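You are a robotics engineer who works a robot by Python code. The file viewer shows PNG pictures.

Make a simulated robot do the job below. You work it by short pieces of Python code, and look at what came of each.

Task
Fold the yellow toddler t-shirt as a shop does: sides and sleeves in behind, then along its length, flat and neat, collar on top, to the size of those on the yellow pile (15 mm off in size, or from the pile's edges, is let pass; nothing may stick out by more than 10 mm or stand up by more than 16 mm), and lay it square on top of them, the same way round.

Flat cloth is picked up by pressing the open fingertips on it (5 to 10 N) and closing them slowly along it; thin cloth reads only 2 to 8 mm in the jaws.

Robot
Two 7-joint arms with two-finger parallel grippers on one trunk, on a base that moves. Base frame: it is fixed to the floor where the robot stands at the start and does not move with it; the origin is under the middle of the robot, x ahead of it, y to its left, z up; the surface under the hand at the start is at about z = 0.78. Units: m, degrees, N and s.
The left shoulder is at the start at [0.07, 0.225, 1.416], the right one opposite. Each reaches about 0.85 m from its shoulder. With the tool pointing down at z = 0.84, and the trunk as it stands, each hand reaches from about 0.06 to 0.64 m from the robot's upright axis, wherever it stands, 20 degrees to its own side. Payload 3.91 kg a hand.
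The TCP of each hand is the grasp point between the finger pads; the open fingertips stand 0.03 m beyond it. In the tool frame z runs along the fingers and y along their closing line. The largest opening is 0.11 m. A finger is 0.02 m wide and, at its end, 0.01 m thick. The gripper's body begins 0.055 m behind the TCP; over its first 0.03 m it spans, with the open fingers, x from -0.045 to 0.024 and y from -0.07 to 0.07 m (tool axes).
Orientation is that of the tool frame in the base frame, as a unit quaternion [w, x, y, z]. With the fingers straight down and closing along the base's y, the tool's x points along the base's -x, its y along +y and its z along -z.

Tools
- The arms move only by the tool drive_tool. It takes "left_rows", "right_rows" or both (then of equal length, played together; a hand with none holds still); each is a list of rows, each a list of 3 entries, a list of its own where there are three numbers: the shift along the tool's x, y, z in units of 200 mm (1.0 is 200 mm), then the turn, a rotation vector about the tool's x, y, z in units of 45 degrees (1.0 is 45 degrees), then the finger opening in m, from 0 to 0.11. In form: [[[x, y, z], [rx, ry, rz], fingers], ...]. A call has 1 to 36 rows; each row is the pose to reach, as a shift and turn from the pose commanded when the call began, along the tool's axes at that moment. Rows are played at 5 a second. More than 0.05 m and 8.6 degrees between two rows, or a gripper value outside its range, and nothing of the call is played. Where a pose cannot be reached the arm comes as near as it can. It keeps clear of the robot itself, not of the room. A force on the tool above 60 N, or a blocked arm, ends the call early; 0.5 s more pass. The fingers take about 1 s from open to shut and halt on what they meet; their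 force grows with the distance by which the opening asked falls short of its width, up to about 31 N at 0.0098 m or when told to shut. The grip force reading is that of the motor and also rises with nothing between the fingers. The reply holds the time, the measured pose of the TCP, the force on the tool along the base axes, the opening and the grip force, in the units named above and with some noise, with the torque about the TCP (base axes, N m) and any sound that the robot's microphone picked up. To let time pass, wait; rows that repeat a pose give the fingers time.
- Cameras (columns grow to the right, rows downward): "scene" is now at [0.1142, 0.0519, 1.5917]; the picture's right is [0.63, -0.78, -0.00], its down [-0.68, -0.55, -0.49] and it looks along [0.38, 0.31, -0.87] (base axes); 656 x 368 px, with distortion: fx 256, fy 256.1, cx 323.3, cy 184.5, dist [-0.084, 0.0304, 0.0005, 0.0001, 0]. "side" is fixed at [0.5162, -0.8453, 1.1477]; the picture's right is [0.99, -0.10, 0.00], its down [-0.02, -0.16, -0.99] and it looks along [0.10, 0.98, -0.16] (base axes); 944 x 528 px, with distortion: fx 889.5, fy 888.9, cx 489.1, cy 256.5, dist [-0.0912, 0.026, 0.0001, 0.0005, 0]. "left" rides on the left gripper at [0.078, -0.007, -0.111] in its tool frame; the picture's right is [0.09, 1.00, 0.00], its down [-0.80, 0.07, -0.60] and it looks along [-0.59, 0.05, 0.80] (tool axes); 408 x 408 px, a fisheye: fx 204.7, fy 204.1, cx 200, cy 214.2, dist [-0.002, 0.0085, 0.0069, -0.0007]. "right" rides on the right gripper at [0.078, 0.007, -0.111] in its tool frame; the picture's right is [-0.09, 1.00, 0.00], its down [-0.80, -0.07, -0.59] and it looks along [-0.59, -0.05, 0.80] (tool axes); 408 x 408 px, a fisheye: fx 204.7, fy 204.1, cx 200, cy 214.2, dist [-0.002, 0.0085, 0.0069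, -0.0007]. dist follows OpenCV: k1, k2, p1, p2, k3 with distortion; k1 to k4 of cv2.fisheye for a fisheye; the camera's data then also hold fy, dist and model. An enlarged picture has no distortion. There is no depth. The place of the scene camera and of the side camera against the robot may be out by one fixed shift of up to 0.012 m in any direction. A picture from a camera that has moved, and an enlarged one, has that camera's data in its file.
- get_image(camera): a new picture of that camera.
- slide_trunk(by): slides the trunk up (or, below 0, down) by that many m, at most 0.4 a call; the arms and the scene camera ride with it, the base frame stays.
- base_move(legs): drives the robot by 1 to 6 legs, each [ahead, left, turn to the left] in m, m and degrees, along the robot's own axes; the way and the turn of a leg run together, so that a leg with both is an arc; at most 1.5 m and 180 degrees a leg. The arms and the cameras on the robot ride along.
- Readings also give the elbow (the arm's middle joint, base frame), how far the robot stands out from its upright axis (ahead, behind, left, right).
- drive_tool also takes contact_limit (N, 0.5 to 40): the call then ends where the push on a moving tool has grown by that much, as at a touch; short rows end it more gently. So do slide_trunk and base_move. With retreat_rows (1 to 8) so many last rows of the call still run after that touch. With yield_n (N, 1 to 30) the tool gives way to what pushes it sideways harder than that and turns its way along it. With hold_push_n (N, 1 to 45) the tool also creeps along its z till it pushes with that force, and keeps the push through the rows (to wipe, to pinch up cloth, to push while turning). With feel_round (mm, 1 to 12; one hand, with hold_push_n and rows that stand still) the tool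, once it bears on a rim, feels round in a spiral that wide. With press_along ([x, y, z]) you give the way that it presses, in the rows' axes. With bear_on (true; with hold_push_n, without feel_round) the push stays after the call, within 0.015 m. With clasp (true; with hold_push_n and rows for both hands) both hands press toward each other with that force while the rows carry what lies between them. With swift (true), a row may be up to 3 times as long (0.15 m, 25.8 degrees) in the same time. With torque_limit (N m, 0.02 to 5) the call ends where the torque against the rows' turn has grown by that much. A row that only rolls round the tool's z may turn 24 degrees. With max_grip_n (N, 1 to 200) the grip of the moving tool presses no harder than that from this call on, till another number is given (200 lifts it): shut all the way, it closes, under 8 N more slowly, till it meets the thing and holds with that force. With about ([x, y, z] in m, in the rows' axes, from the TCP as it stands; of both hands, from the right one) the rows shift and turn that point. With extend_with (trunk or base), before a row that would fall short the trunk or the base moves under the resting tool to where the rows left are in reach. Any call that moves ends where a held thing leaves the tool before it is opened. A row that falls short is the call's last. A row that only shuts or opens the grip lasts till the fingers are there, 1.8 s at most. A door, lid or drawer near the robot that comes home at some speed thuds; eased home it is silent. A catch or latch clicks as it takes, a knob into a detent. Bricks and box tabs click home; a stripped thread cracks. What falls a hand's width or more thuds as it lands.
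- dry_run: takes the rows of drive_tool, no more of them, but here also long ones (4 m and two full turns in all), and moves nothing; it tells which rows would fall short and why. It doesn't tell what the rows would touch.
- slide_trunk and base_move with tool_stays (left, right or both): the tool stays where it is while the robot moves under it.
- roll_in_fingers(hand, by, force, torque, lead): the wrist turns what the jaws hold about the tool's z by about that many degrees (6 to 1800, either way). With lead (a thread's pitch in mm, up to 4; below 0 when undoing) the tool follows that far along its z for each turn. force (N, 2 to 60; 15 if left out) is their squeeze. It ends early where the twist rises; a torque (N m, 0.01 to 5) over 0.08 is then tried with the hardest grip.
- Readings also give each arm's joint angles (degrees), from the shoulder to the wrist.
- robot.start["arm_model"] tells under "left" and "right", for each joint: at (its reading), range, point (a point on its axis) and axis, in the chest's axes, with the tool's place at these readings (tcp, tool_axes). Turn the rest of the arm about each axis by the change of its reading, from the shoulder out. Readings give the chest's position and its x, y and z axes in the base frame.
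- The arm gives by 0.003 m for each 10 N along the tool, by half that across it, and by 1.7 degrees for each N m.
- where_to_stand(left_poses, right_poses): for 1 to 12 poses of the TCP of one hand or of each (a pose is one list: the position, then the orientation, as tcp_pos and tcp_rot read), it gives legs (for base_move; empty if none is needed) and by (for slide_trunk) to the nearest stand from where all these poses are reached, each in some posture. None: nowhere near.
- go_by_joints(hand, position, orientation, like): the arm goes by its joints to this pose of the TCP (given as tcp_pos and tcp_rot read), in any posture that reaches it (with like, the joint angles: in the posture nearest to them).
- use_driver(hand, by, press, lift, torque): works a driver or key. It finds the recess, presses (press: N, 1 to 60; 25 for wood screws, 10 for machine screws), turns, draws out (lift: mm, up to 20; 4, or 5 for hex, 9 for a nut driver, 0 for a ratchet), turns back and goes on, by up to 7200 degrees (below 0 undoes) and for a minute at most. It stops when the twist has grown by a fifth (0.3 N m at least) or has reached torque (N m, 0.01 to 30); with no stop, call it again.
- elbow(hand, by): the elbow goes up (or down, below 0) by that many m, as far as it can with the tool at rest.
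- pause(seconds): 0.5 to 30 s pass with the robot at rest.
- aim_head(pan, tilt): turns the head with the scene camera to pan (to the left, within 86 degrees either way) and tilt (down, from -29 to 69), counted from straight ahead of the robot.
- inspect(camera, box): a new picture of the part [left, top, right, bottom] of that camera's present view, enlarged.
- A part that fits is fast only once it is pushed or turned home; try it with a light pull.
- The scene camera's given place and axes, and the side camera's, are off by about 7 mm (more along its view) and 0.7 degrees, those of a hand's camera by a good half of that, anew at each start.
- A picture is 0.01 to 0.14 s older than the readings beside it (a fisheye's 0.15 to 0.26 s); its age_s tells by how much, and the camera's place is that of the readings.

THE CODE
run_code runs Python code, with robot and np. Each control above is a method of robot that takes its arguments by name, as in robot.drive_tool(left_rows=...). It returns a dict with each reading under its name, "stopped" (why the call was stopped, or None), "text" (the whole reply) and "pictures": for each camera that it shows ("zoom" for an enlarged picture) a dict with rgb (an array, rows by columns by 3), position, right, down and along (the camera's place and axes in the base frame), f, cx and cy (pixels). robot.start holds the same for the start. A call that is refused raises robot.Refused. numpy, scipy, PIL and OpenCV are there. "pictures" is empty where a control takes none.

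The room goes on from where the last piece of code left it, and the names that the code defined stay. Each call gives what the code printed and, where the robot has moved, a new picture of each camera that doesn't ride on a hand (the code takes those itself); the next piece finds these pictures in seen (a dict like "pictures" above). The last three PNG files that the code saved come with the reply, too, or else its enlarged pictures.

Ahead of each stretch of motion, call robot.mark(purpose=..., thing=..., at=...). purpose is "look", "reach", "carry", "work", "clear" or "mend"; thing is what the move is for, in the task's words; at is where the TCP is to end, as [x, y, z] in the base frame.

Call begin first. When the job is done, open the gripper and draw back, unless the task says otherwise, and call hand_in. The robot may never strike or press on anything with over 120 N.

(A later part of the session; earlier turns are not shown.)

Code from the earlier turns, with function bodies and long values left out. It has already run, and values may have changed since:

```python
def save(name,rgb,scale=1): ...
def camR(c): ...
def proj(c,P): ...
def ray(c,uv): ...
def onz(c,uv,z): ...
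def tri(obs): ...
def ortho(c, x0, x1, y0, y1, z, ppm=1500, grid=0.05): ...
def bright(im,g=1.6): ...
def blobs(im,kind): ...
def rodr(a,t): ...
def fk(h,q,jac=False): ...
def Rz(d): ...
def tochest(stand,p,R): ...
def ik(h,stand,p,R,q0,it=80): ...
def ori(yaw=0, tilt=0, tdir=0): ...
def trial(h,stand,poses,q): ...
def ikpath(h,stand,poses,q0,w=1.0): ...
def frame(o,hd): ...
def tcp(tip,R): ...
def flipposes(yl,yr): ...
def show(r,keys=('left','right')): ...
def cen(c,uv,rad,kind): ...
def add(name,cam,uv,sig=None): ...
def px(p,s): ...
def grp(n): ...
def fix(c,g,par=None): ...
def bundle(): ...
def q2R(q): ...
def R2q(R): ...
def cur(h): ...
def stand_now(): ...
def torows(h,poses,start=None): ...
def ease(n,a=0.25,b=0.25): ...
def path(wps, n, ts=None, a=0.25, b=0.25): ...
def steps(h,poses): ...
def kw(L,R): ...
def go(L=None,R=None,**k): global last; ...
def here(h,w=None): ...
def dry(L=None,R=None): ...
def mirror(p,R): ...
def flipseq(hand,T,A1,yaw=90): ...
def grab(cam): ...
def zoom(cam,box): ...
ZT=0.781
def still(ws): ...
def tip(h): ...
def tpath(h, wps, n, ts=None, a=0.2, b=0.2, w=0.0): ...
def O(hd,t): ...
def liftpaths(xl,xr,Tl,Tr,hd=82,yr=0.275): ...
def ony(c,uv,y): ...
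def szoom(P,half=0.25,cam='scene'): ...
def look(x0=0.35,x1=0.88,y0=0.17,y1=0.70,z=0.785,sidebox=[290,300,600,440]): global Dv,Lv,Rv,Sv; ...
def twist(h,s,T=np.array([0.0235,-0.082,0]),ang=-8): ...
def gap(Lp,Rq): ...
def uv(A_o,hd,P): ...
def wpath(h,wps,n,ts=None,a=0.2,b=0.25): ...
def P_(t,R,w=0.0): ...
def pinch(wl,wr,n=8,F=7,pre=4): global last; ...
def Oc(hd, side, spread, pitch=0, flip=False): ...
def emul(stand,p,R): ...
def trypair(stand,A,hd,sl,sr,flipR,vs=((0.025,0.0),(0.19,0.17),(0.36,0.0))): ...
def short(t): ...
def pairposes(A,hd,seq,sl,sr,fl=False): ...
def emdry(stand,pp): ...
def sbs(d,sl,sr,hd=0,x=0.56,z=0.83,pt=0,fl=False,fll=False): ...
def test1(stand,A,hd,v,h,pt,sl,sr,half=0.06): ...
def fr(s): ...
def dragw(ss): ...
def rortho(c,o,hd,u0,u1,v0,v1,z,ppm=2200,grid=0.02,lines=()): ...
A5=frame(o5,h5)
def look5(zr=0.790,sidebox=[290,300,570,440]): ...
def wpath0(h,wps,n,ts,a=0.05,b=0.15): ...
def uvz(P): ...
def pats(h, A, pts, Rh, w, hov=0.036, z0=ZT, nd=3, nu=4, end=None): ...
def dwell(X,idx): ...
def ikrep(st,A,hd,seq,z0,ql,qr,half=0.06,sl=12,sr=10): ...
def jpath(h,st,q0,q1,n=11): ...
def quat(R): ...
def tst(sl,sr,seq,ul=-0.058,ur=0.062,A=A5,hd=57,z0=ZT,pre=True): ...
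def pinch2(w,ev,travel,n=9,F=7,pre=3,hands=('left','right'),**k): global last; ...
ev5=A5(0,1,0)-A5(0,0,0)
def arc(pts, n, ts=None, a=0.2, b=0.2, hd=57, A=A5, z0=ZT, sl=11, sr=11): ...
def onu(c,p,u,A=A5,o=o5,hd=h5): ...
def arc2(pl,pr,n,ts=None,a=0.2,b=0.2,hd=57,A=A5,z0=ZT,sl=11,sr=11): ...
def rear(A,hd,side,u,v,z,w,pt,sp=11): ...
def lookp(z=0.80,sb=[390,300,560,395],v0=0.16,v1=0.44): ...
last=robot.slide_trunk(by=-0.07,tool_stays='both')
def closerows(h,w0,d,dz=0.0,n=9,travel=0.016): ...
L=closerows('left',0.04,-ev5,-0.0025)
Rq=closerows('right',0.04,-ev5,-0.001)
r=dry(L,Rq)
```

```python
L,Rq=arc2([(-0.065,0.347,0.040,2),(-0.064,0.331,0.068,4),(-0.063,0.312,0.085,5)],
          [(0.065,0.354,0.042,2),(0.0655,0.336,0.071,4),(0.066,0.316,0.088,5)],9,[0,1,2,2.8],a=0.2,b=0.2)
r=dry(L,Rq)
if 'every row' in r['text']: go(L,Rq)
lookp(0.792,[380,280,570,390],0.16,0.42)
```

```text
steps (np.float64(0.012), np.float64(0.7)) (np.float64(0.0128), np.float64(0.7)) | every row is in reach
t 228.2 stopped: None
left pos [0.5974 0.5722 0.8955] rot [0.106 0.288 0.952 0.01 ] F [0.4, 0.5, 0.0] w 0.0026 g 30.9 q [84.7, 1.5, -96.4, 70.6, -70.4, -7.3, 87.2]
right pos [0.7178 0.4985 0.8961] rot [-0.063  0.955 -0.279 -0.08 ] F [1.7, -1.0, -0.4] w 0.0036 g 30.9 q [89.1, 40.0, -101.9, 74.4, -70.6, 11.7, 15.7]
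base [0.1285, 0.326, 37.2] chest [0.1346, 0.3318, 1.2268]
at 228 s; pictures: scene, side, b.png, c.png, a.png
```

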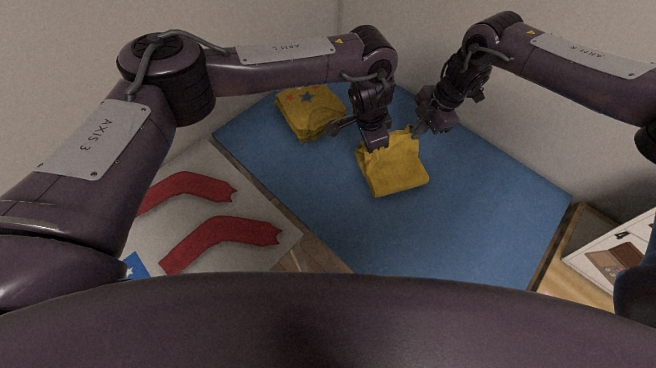

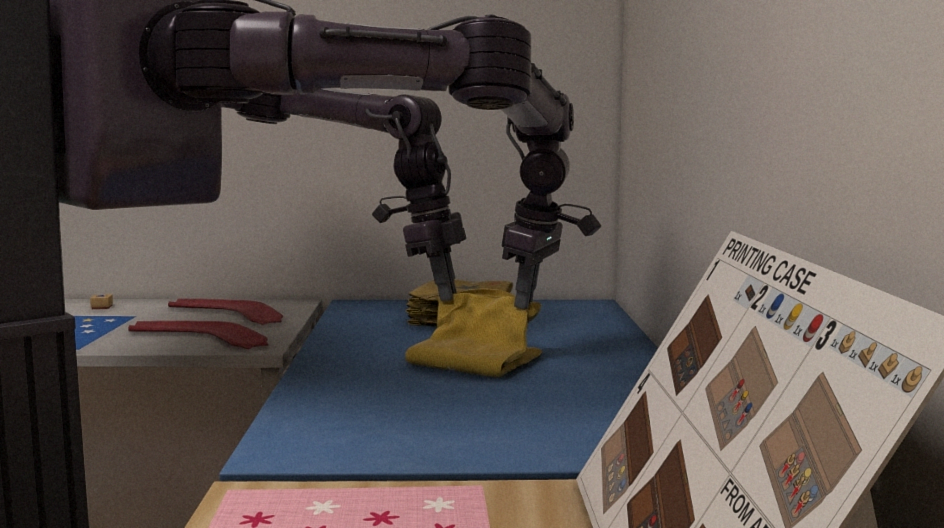

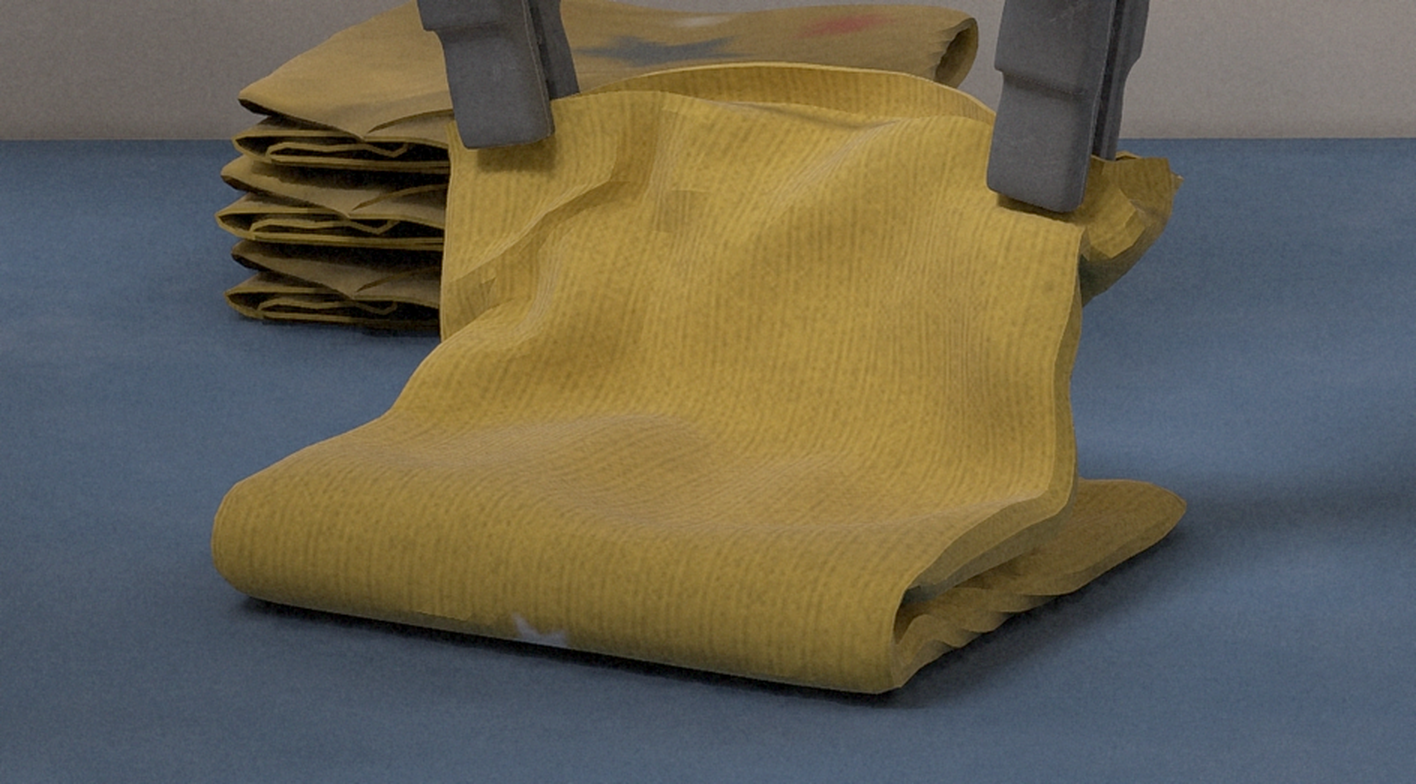

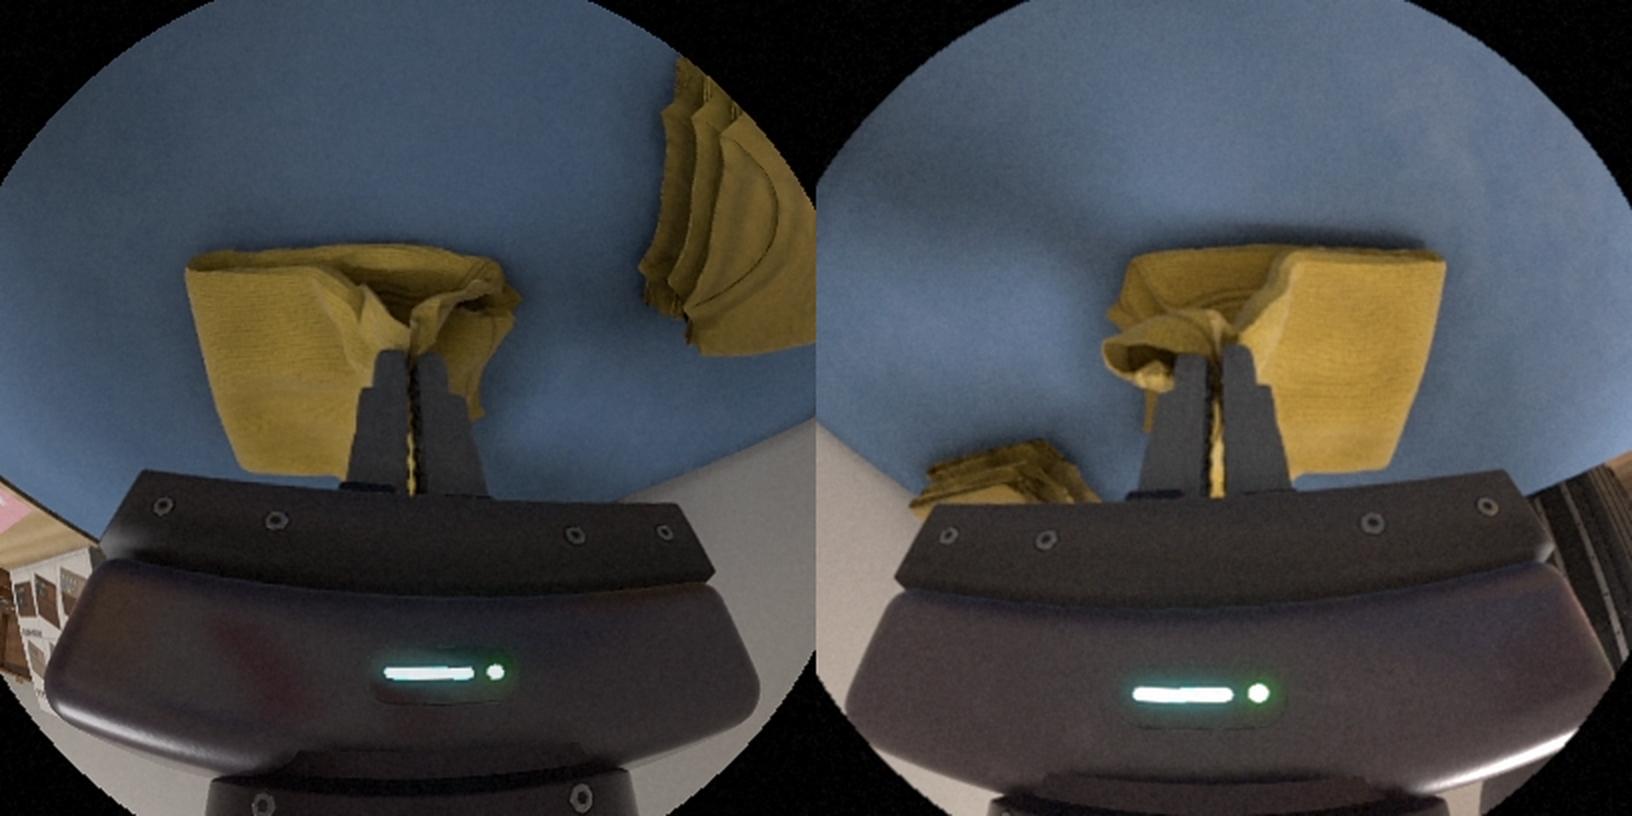

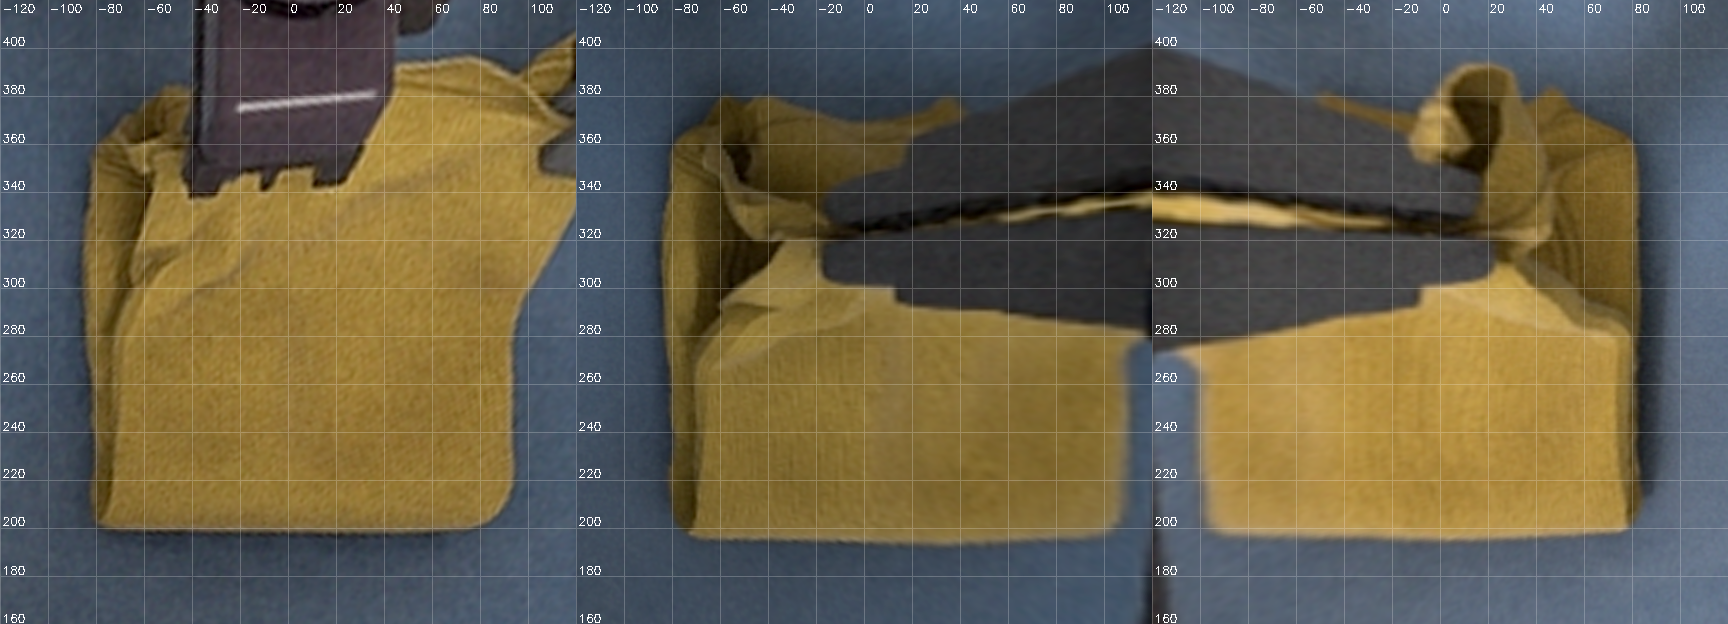

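```python
L1=fix(zoom('left',[130,100,280,220]),'left');R1=fix(zoom('right',[120,100,270,220]),'right')
save('a.png',bright(np.hstack([L1['rgb'],R1['rgb']]),1.5),2)
D1=fix(zoom('side',[490,285,560,375]),'side');save('b.png',bright(D1['rgb'],1.4),1.5)
S1=szoom(A5(0,0.30,0.82),0.10);save('c.png',bright(S1['rgb'],1.3),2)
```

```text
at 228 s; pictures: a.png, b.png, c.png
```

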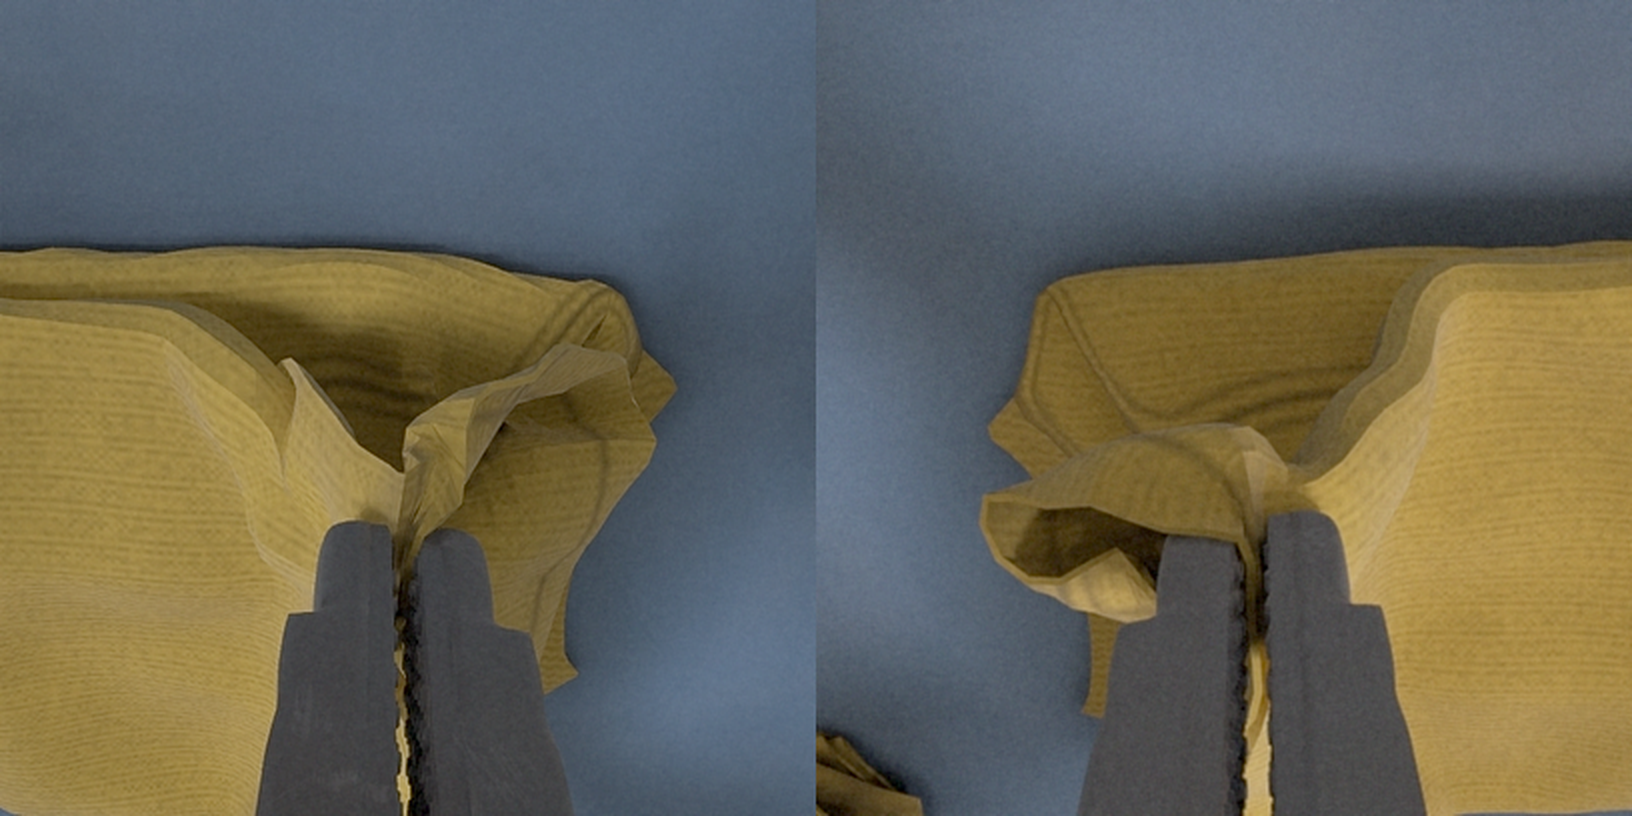

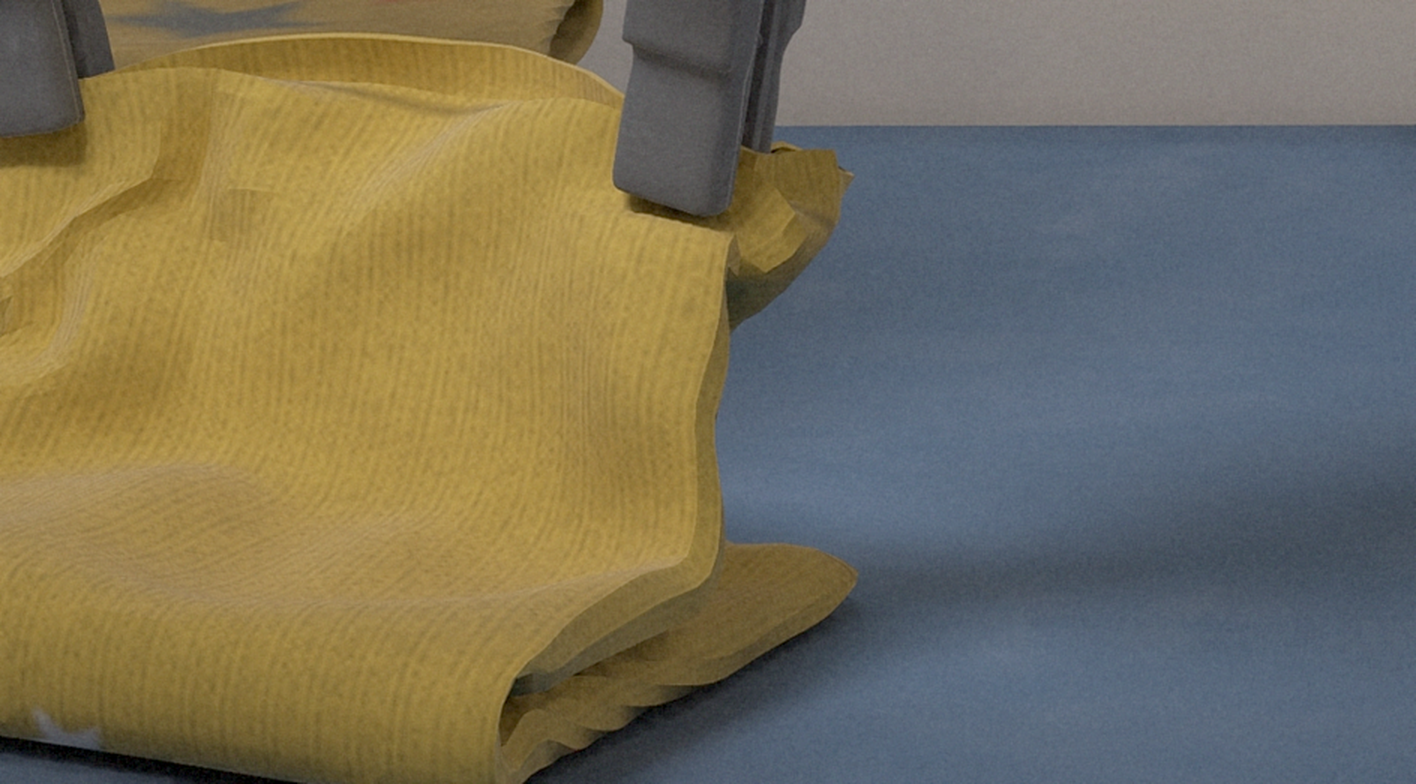

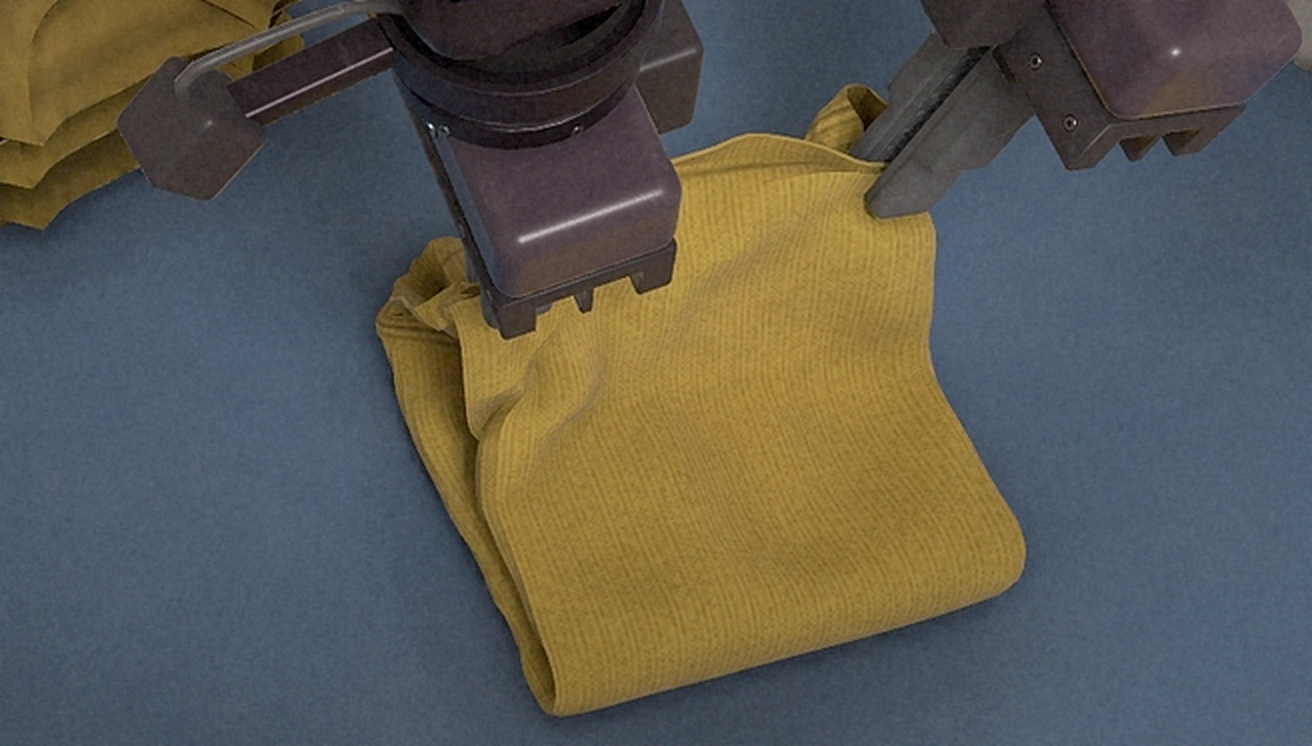

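```python
L,Rq=arc2([(-0.062,0.331,0.068,4),(-0.059,0.346,0.042,2),(-0.056,0.351,0.020,0)],
          [(0.0655,0.336,0.071,4),(0.0655,0.353,0.042,2),(0.0655,0.358,0.018,0)],9,[0,0.8,1.8,2.6],a=0.2,b=0.25)
r=dry(L,Rq)
if 'every row' in r['text']: go(L,Rq)
lookp(0.797,[390,300,570,395],0.16,0.42)
L1=fix(zoom('left',[130,110,280,230]),'left');R1=fix(zoom('right',[120,110,270,230]),'right')
save('c.png',bright(np.hstack([L1['rgb'],R1['rgb']]),1.5),2)
```

```text
steps (np.float64(0.011), np.float64(0.9)) (np.float64(0.0122), np.float64(0.9)) | every row is in reach
t 230.6 stopped: None
left pos [0.6263 0.6031 0.8305] rot [ 0.093  0.281  0.955 -0.022] F [0.7, -0.1, 2.8] w 0.0026 g 30.4 q [78.8, -5.7, -100.7, 47.7, -64.6, 0.3, 73.8]
right pos [0.7418 0.5366 0.8282] rot [-0.032  0.954 -0.284 -0.091] F [0.5, -1.3, 1.0] w 0.0036 g 31.0 q [82.4, 21.4, -107.6, 44.3, -68.4, 20.0, 6.7]
base [0.1285, 0.326, 37.2] chest [0.1346, 0.3323, 1.2268]
at 231 s; pictures: scene, side, b.png, a.png, c.png
```

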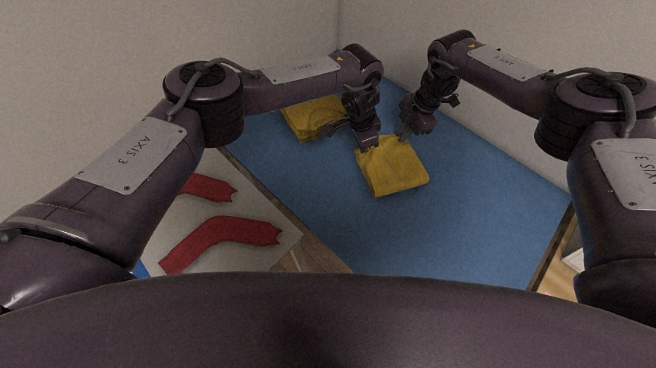

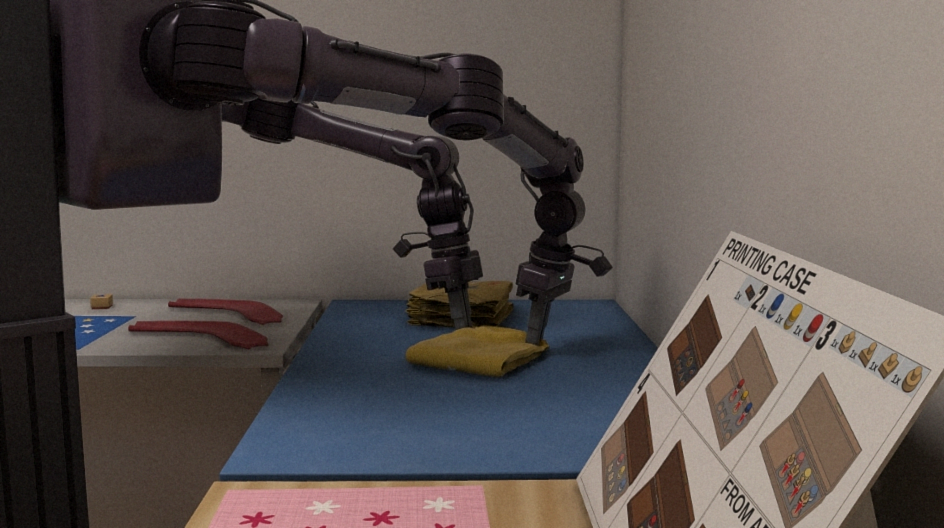

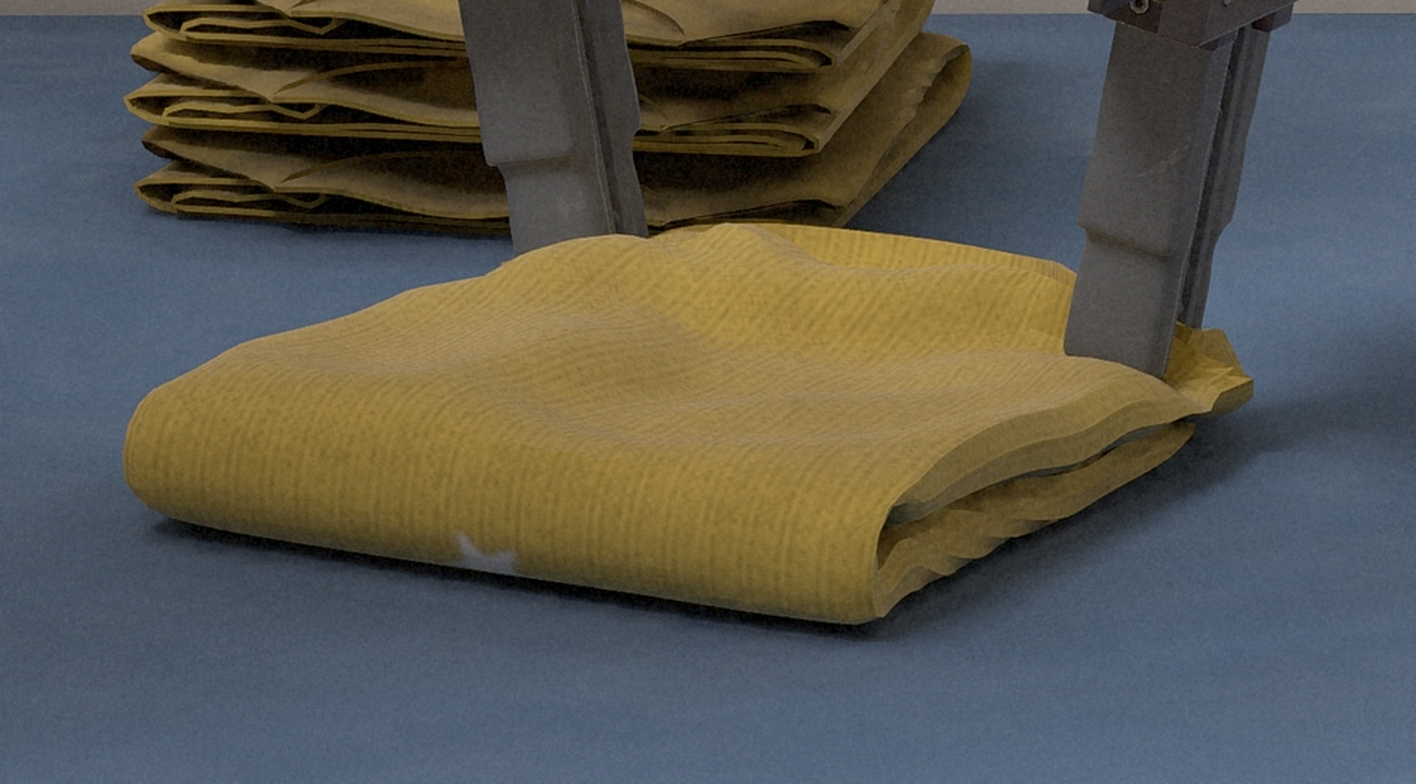

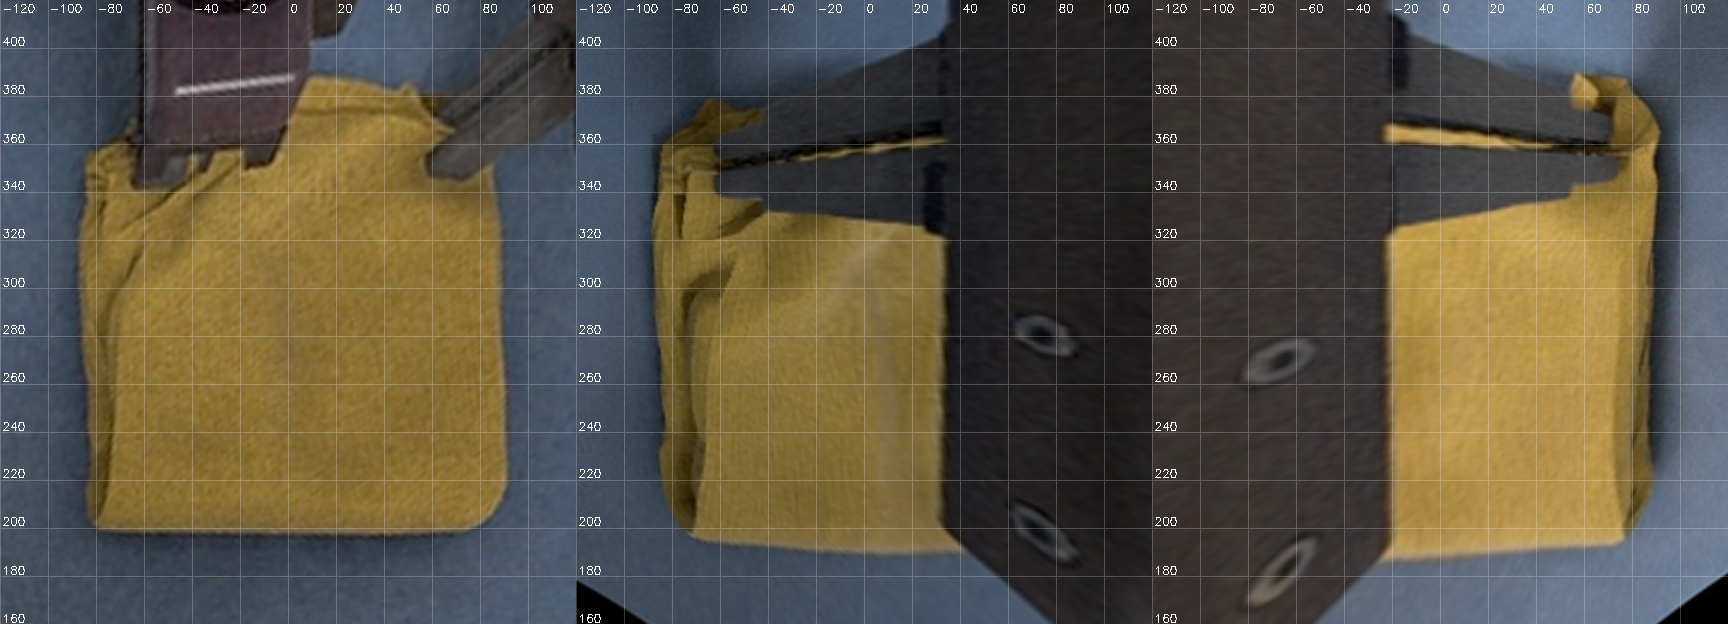

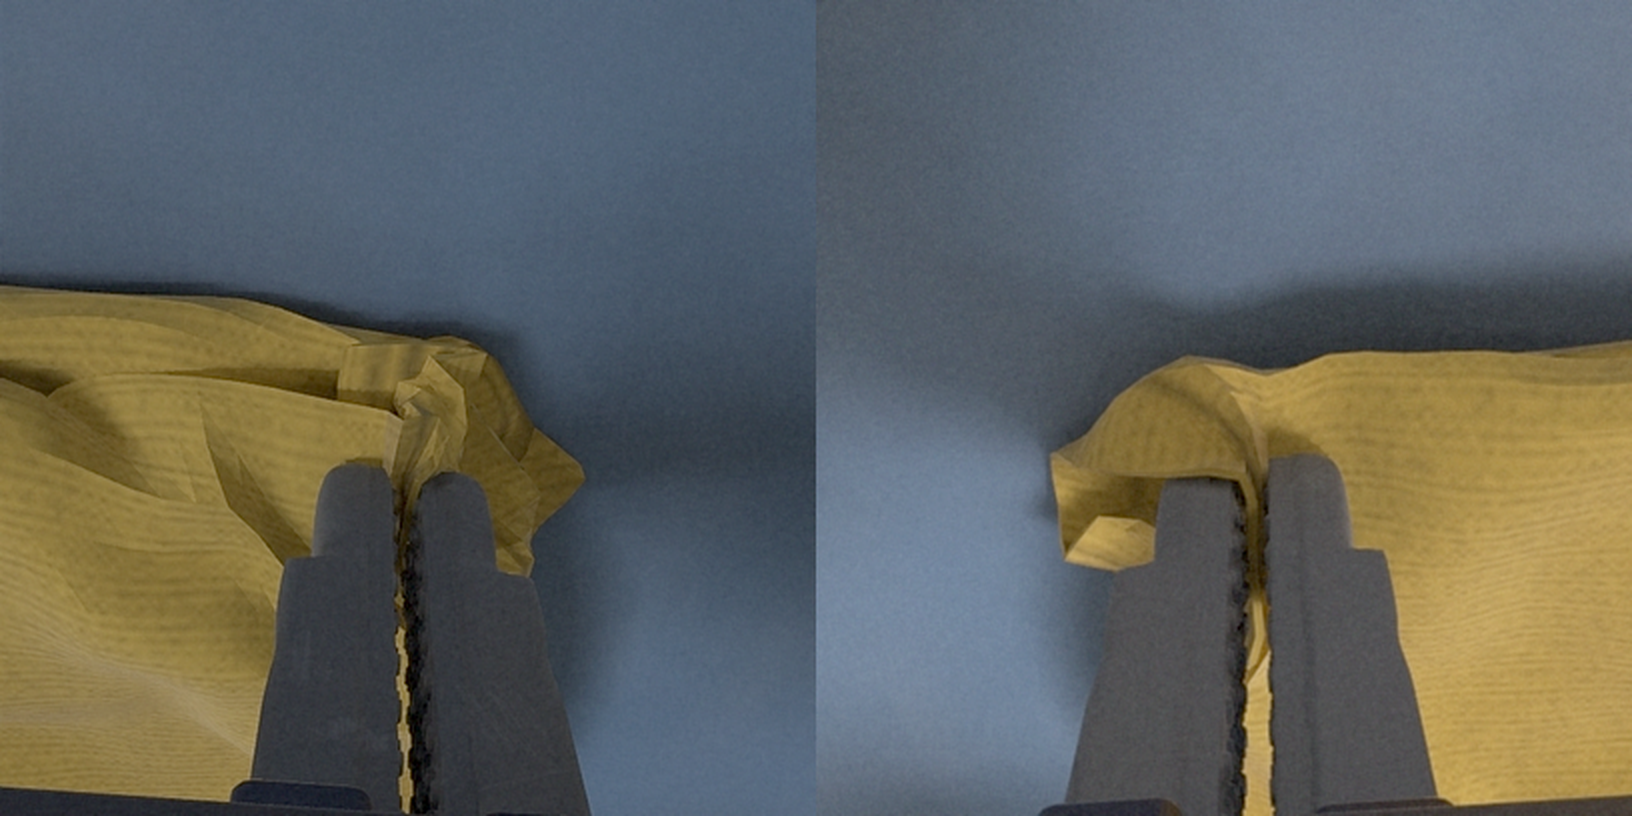

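```python
L,Rq=arc2([(-0.056,0.339,0.021,0)],[(0.065,0.340,0.019,0)],5,[0,1],a=0.3,b=0.3)
r=dry(L,Rq)
if 'every row' in r['text']: go(L,Rq)
lookp(0.797,[390,300,570,395],0.16,0.42)
L1=fix(zoom('left',[110,110,280,230]),'left');R1=fix(zoom('right',[120,110,290,230]),'right')
save('c.png',bright(np.hstack([L1['rgb'],R1['rgb']]),1.5),2)
```

```text
steps (np.float64(0.003), np.float64(0.2)) (np.float64(0.0046), np.float64(0.1)) | every row is in reach
t 232.0 stopped: None
left pos [0.6204 0.5934 0.8314] rot [ 0.09   0.284  0.954 -0.03 ] F [0.1, 0.8, 1.7] w 0.0026 g 30.6 q [78.6, -5.1, -99.9, 49.9, -65.3, 0.0, 74.6]
right pos [0.7314 0.5228 0.8292] rot [-0.026  0.954 -0.284 -0.091] F [0.2, 0.0, 1.0] w 0.0036 g 31.5 q [82.5, 25.8, -105.9, 51.7, -68.9, 16.9, 8.8]
base [0.1285, 0.326, 37.2] chest [0.1347, 0.332, 1.2268]
at 232 s; pictures: scene, side, b.png, a.png, c.png
```

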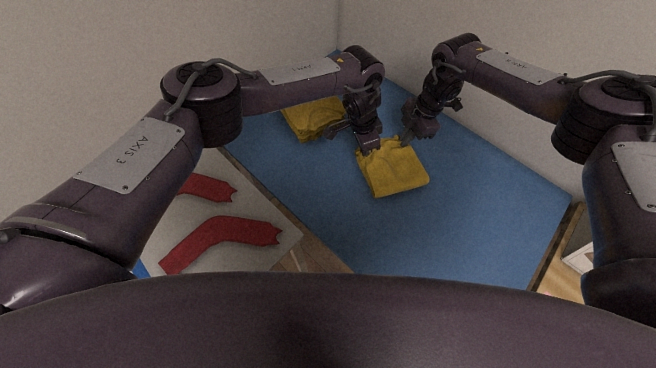

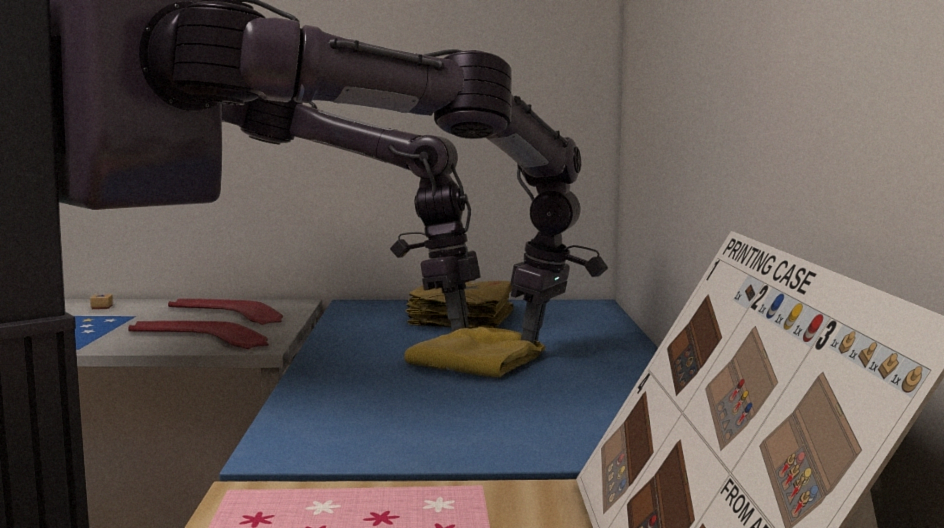

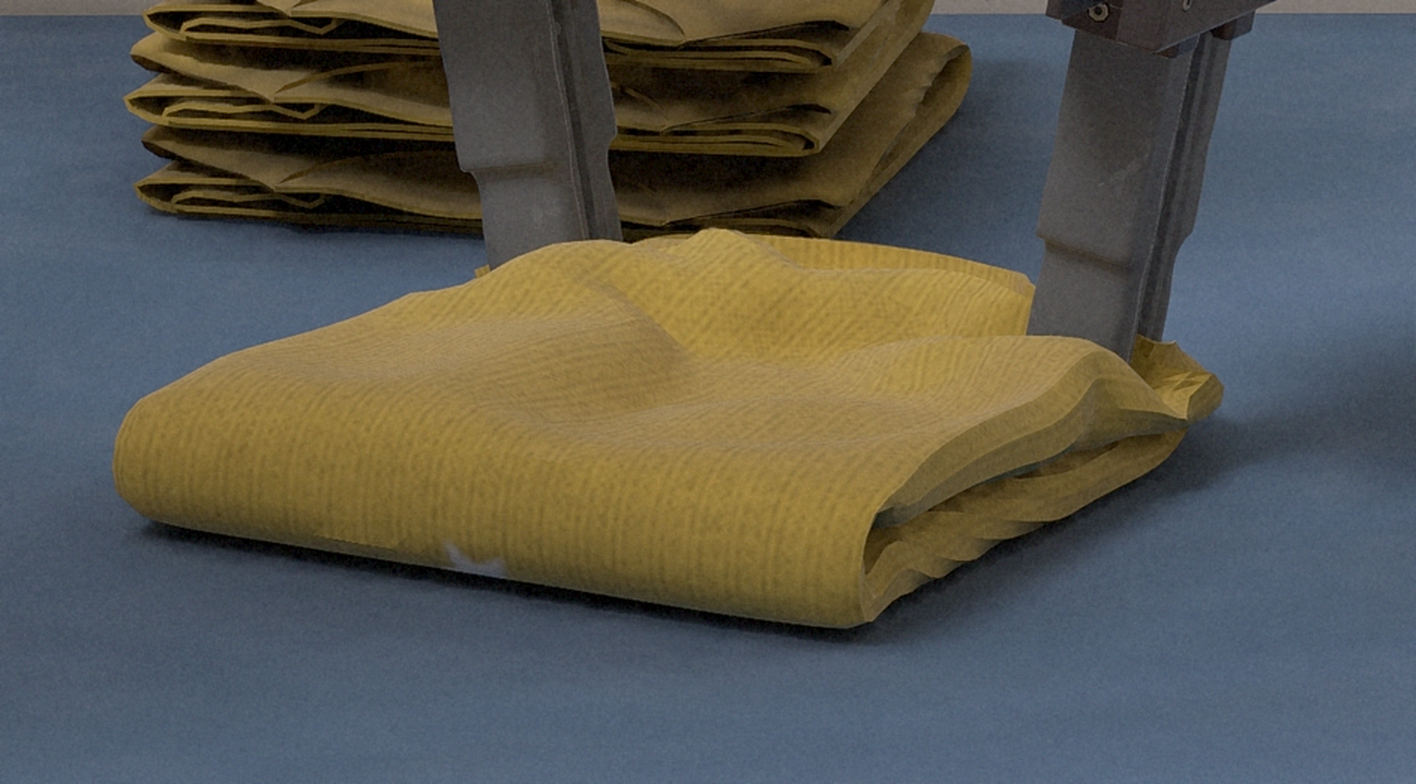

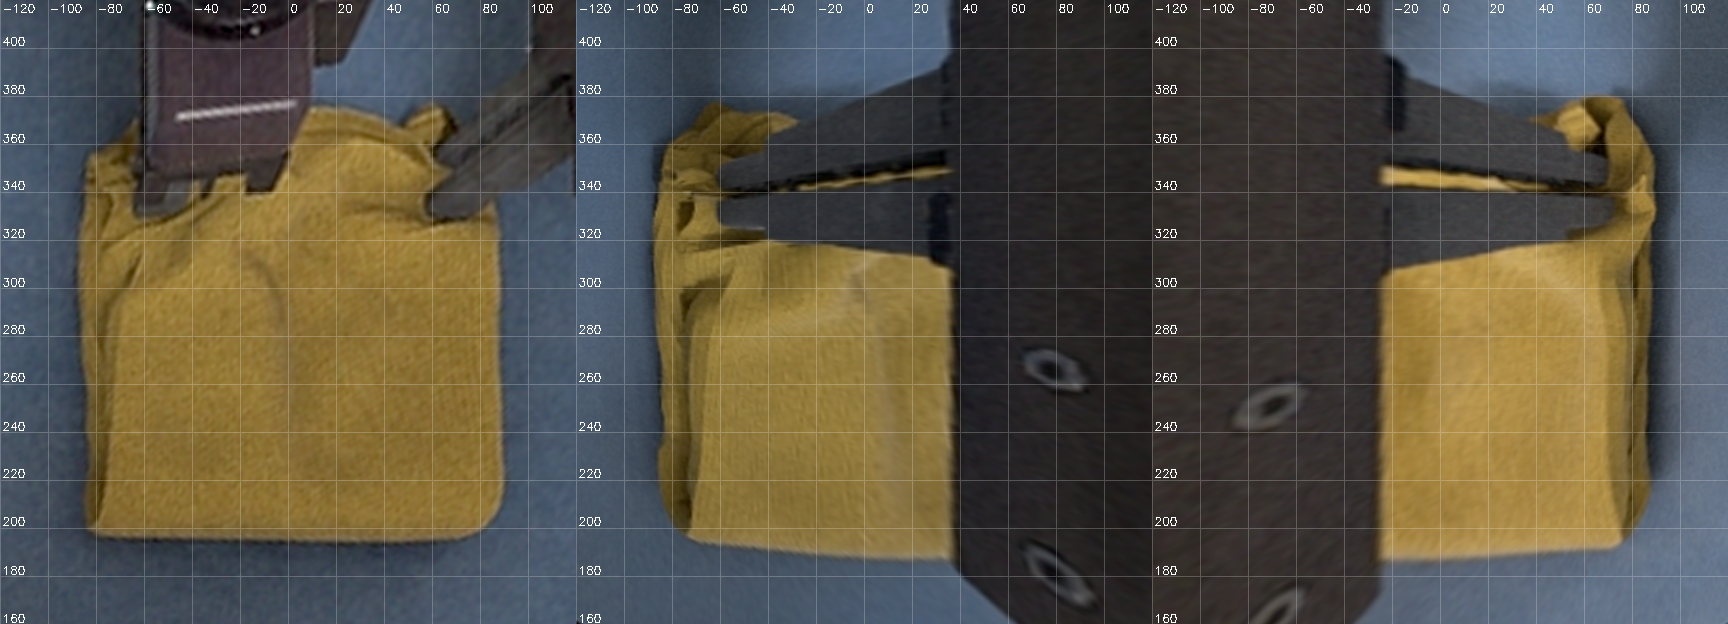

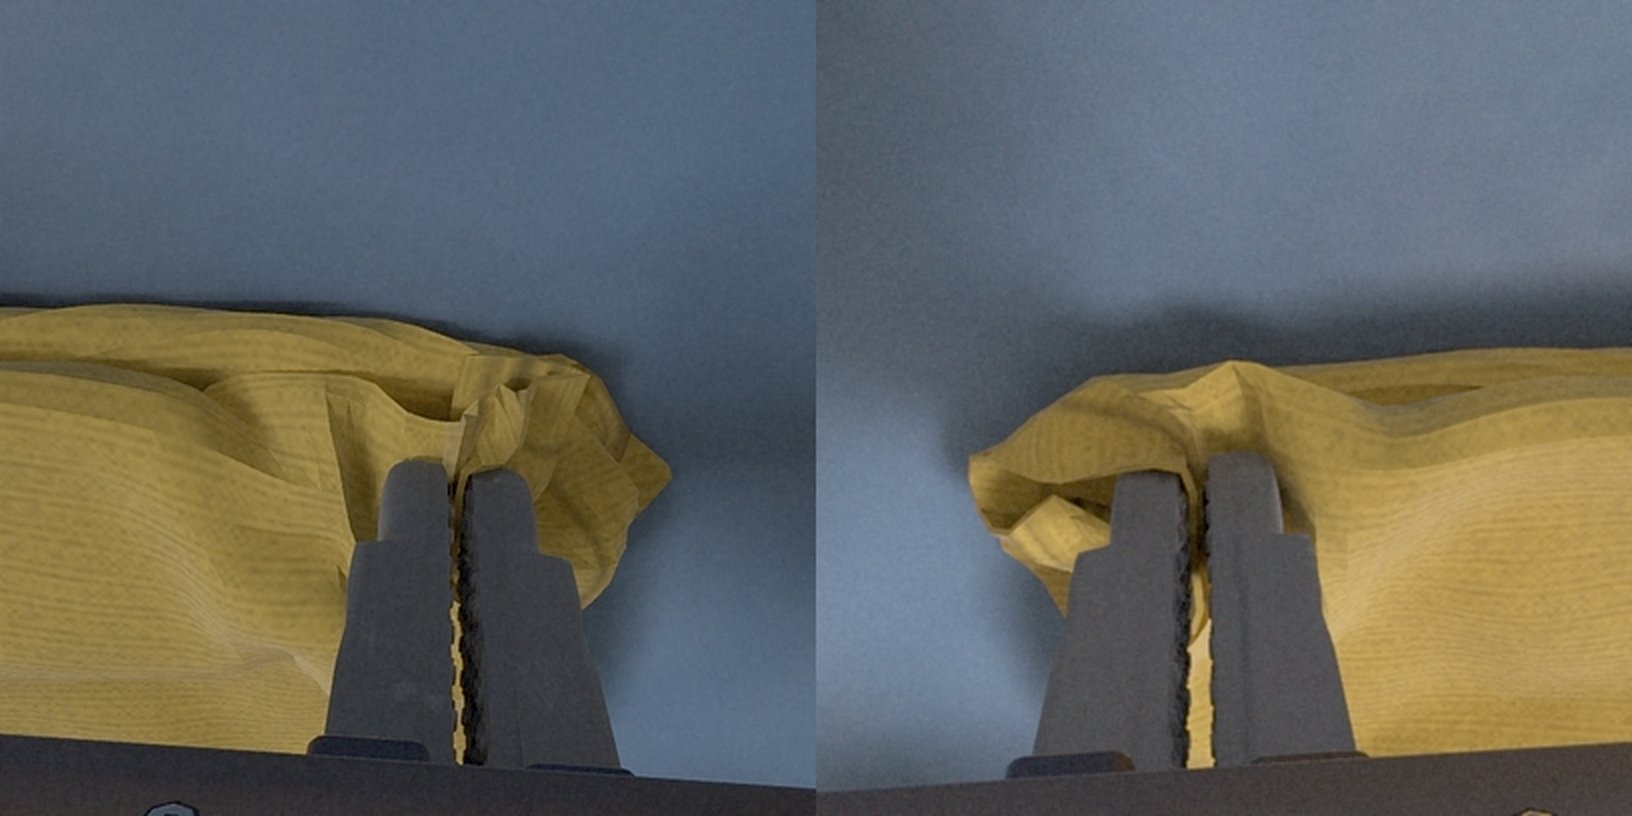

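```python
def rr(side,u,v,h,w,pt): return rear(A5,57,side,u,v,ZT+h,w,pt)
L=wpath0('left',[(A5(-0.056,0.335,ZT+0.021),Oc(57,-1,11,0),0.0),(A5(-0.056,0.335,ZT+0.022),Oc(57,-1,11,0),0.02),rr(-1,-0.059,0.323,0.040,0.035,-2),rr(-1,-0.062,0.323,0.040,0.062,-4)],12,[0,0.6,1.5,2.5,3.5])
Rq=wpath0('right',[(A5(0.065,0.333,ZT+0.019),Oc(57,1,11,0),0.0),(A5(0.065,0.333,ZT+0.020),Oc(57,1,11,0),0.02),rr(1,0.064,0.323,0.040,0.035,-2),rr(1,0.063,0.323,0.040,0.062,-4)],12,[0,0.6,1.5,2.5,3.5])
r=dry(L,Rq)
for pt in (-4,-6,-8):
    a=[P_(*rr(-1,-0.062,0.323,0.02,0.062,pt)),P_(*rr(-1,-0.062,0.323,0.007,0.062,pt))];b=[P_(*rr(1,0.063,0.323,0.02,0.062,pt)),P_(*rr(1,0.063,0.323,0.007,0.062,pt))]
    print(pt,short(robot.dry_run(**kw(a,b))['text']))
robot.mark(purpose='reach',thing='shoulder corners of the folded t-shirt',at=[float(x) for x in L[-1][0]])
if 'every row' in r['text']: go(L,Rq)
lookp(0.797,[390,300,570,395],0.16,0.42)
L1=fix(zoom('left',[110,90,290,230]),'left');R1=fix(zoom('right',[110,90,290,230]),'right')
save('c.png',bright(np.hstack([L1['rgb'],R1['rgb']]),1.5),2)
```

```text
steps (np.float64(0.008), np.float64(0.6)) (np.float64(0.009), np.float64(0.6)) | every row is in reach
-4 every row is in reach
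-6 every row is in reach
-8 every row is in reach
t 245.2 stopped: None
left pos [0.6238 0.6105 0.8483] rot [ 0.082  0.278  0.955 -0.061] F [0.4, -2.1, 1.3] w 0.0617 g 0.1 q [80.8, -5.6, -100.3, 45.0, -67.4, 7.1, 72.2]
right pos [0.7377 0.5357 0.8486] rot [ 0.005  0.953 -0.284 -0.102] F [0.2, -2.0, -1.0] w 0.0624 g 0.0 q [85.3, 17.0, -112.4, 39.4, -73.5, 26.3, 5.6]
base [0.1285, 0.326, 37.2] chest [0.1347, 0.3324, 1.2271]
at 245 s; pictures: scene, side, b.png, a.png, c.png
```

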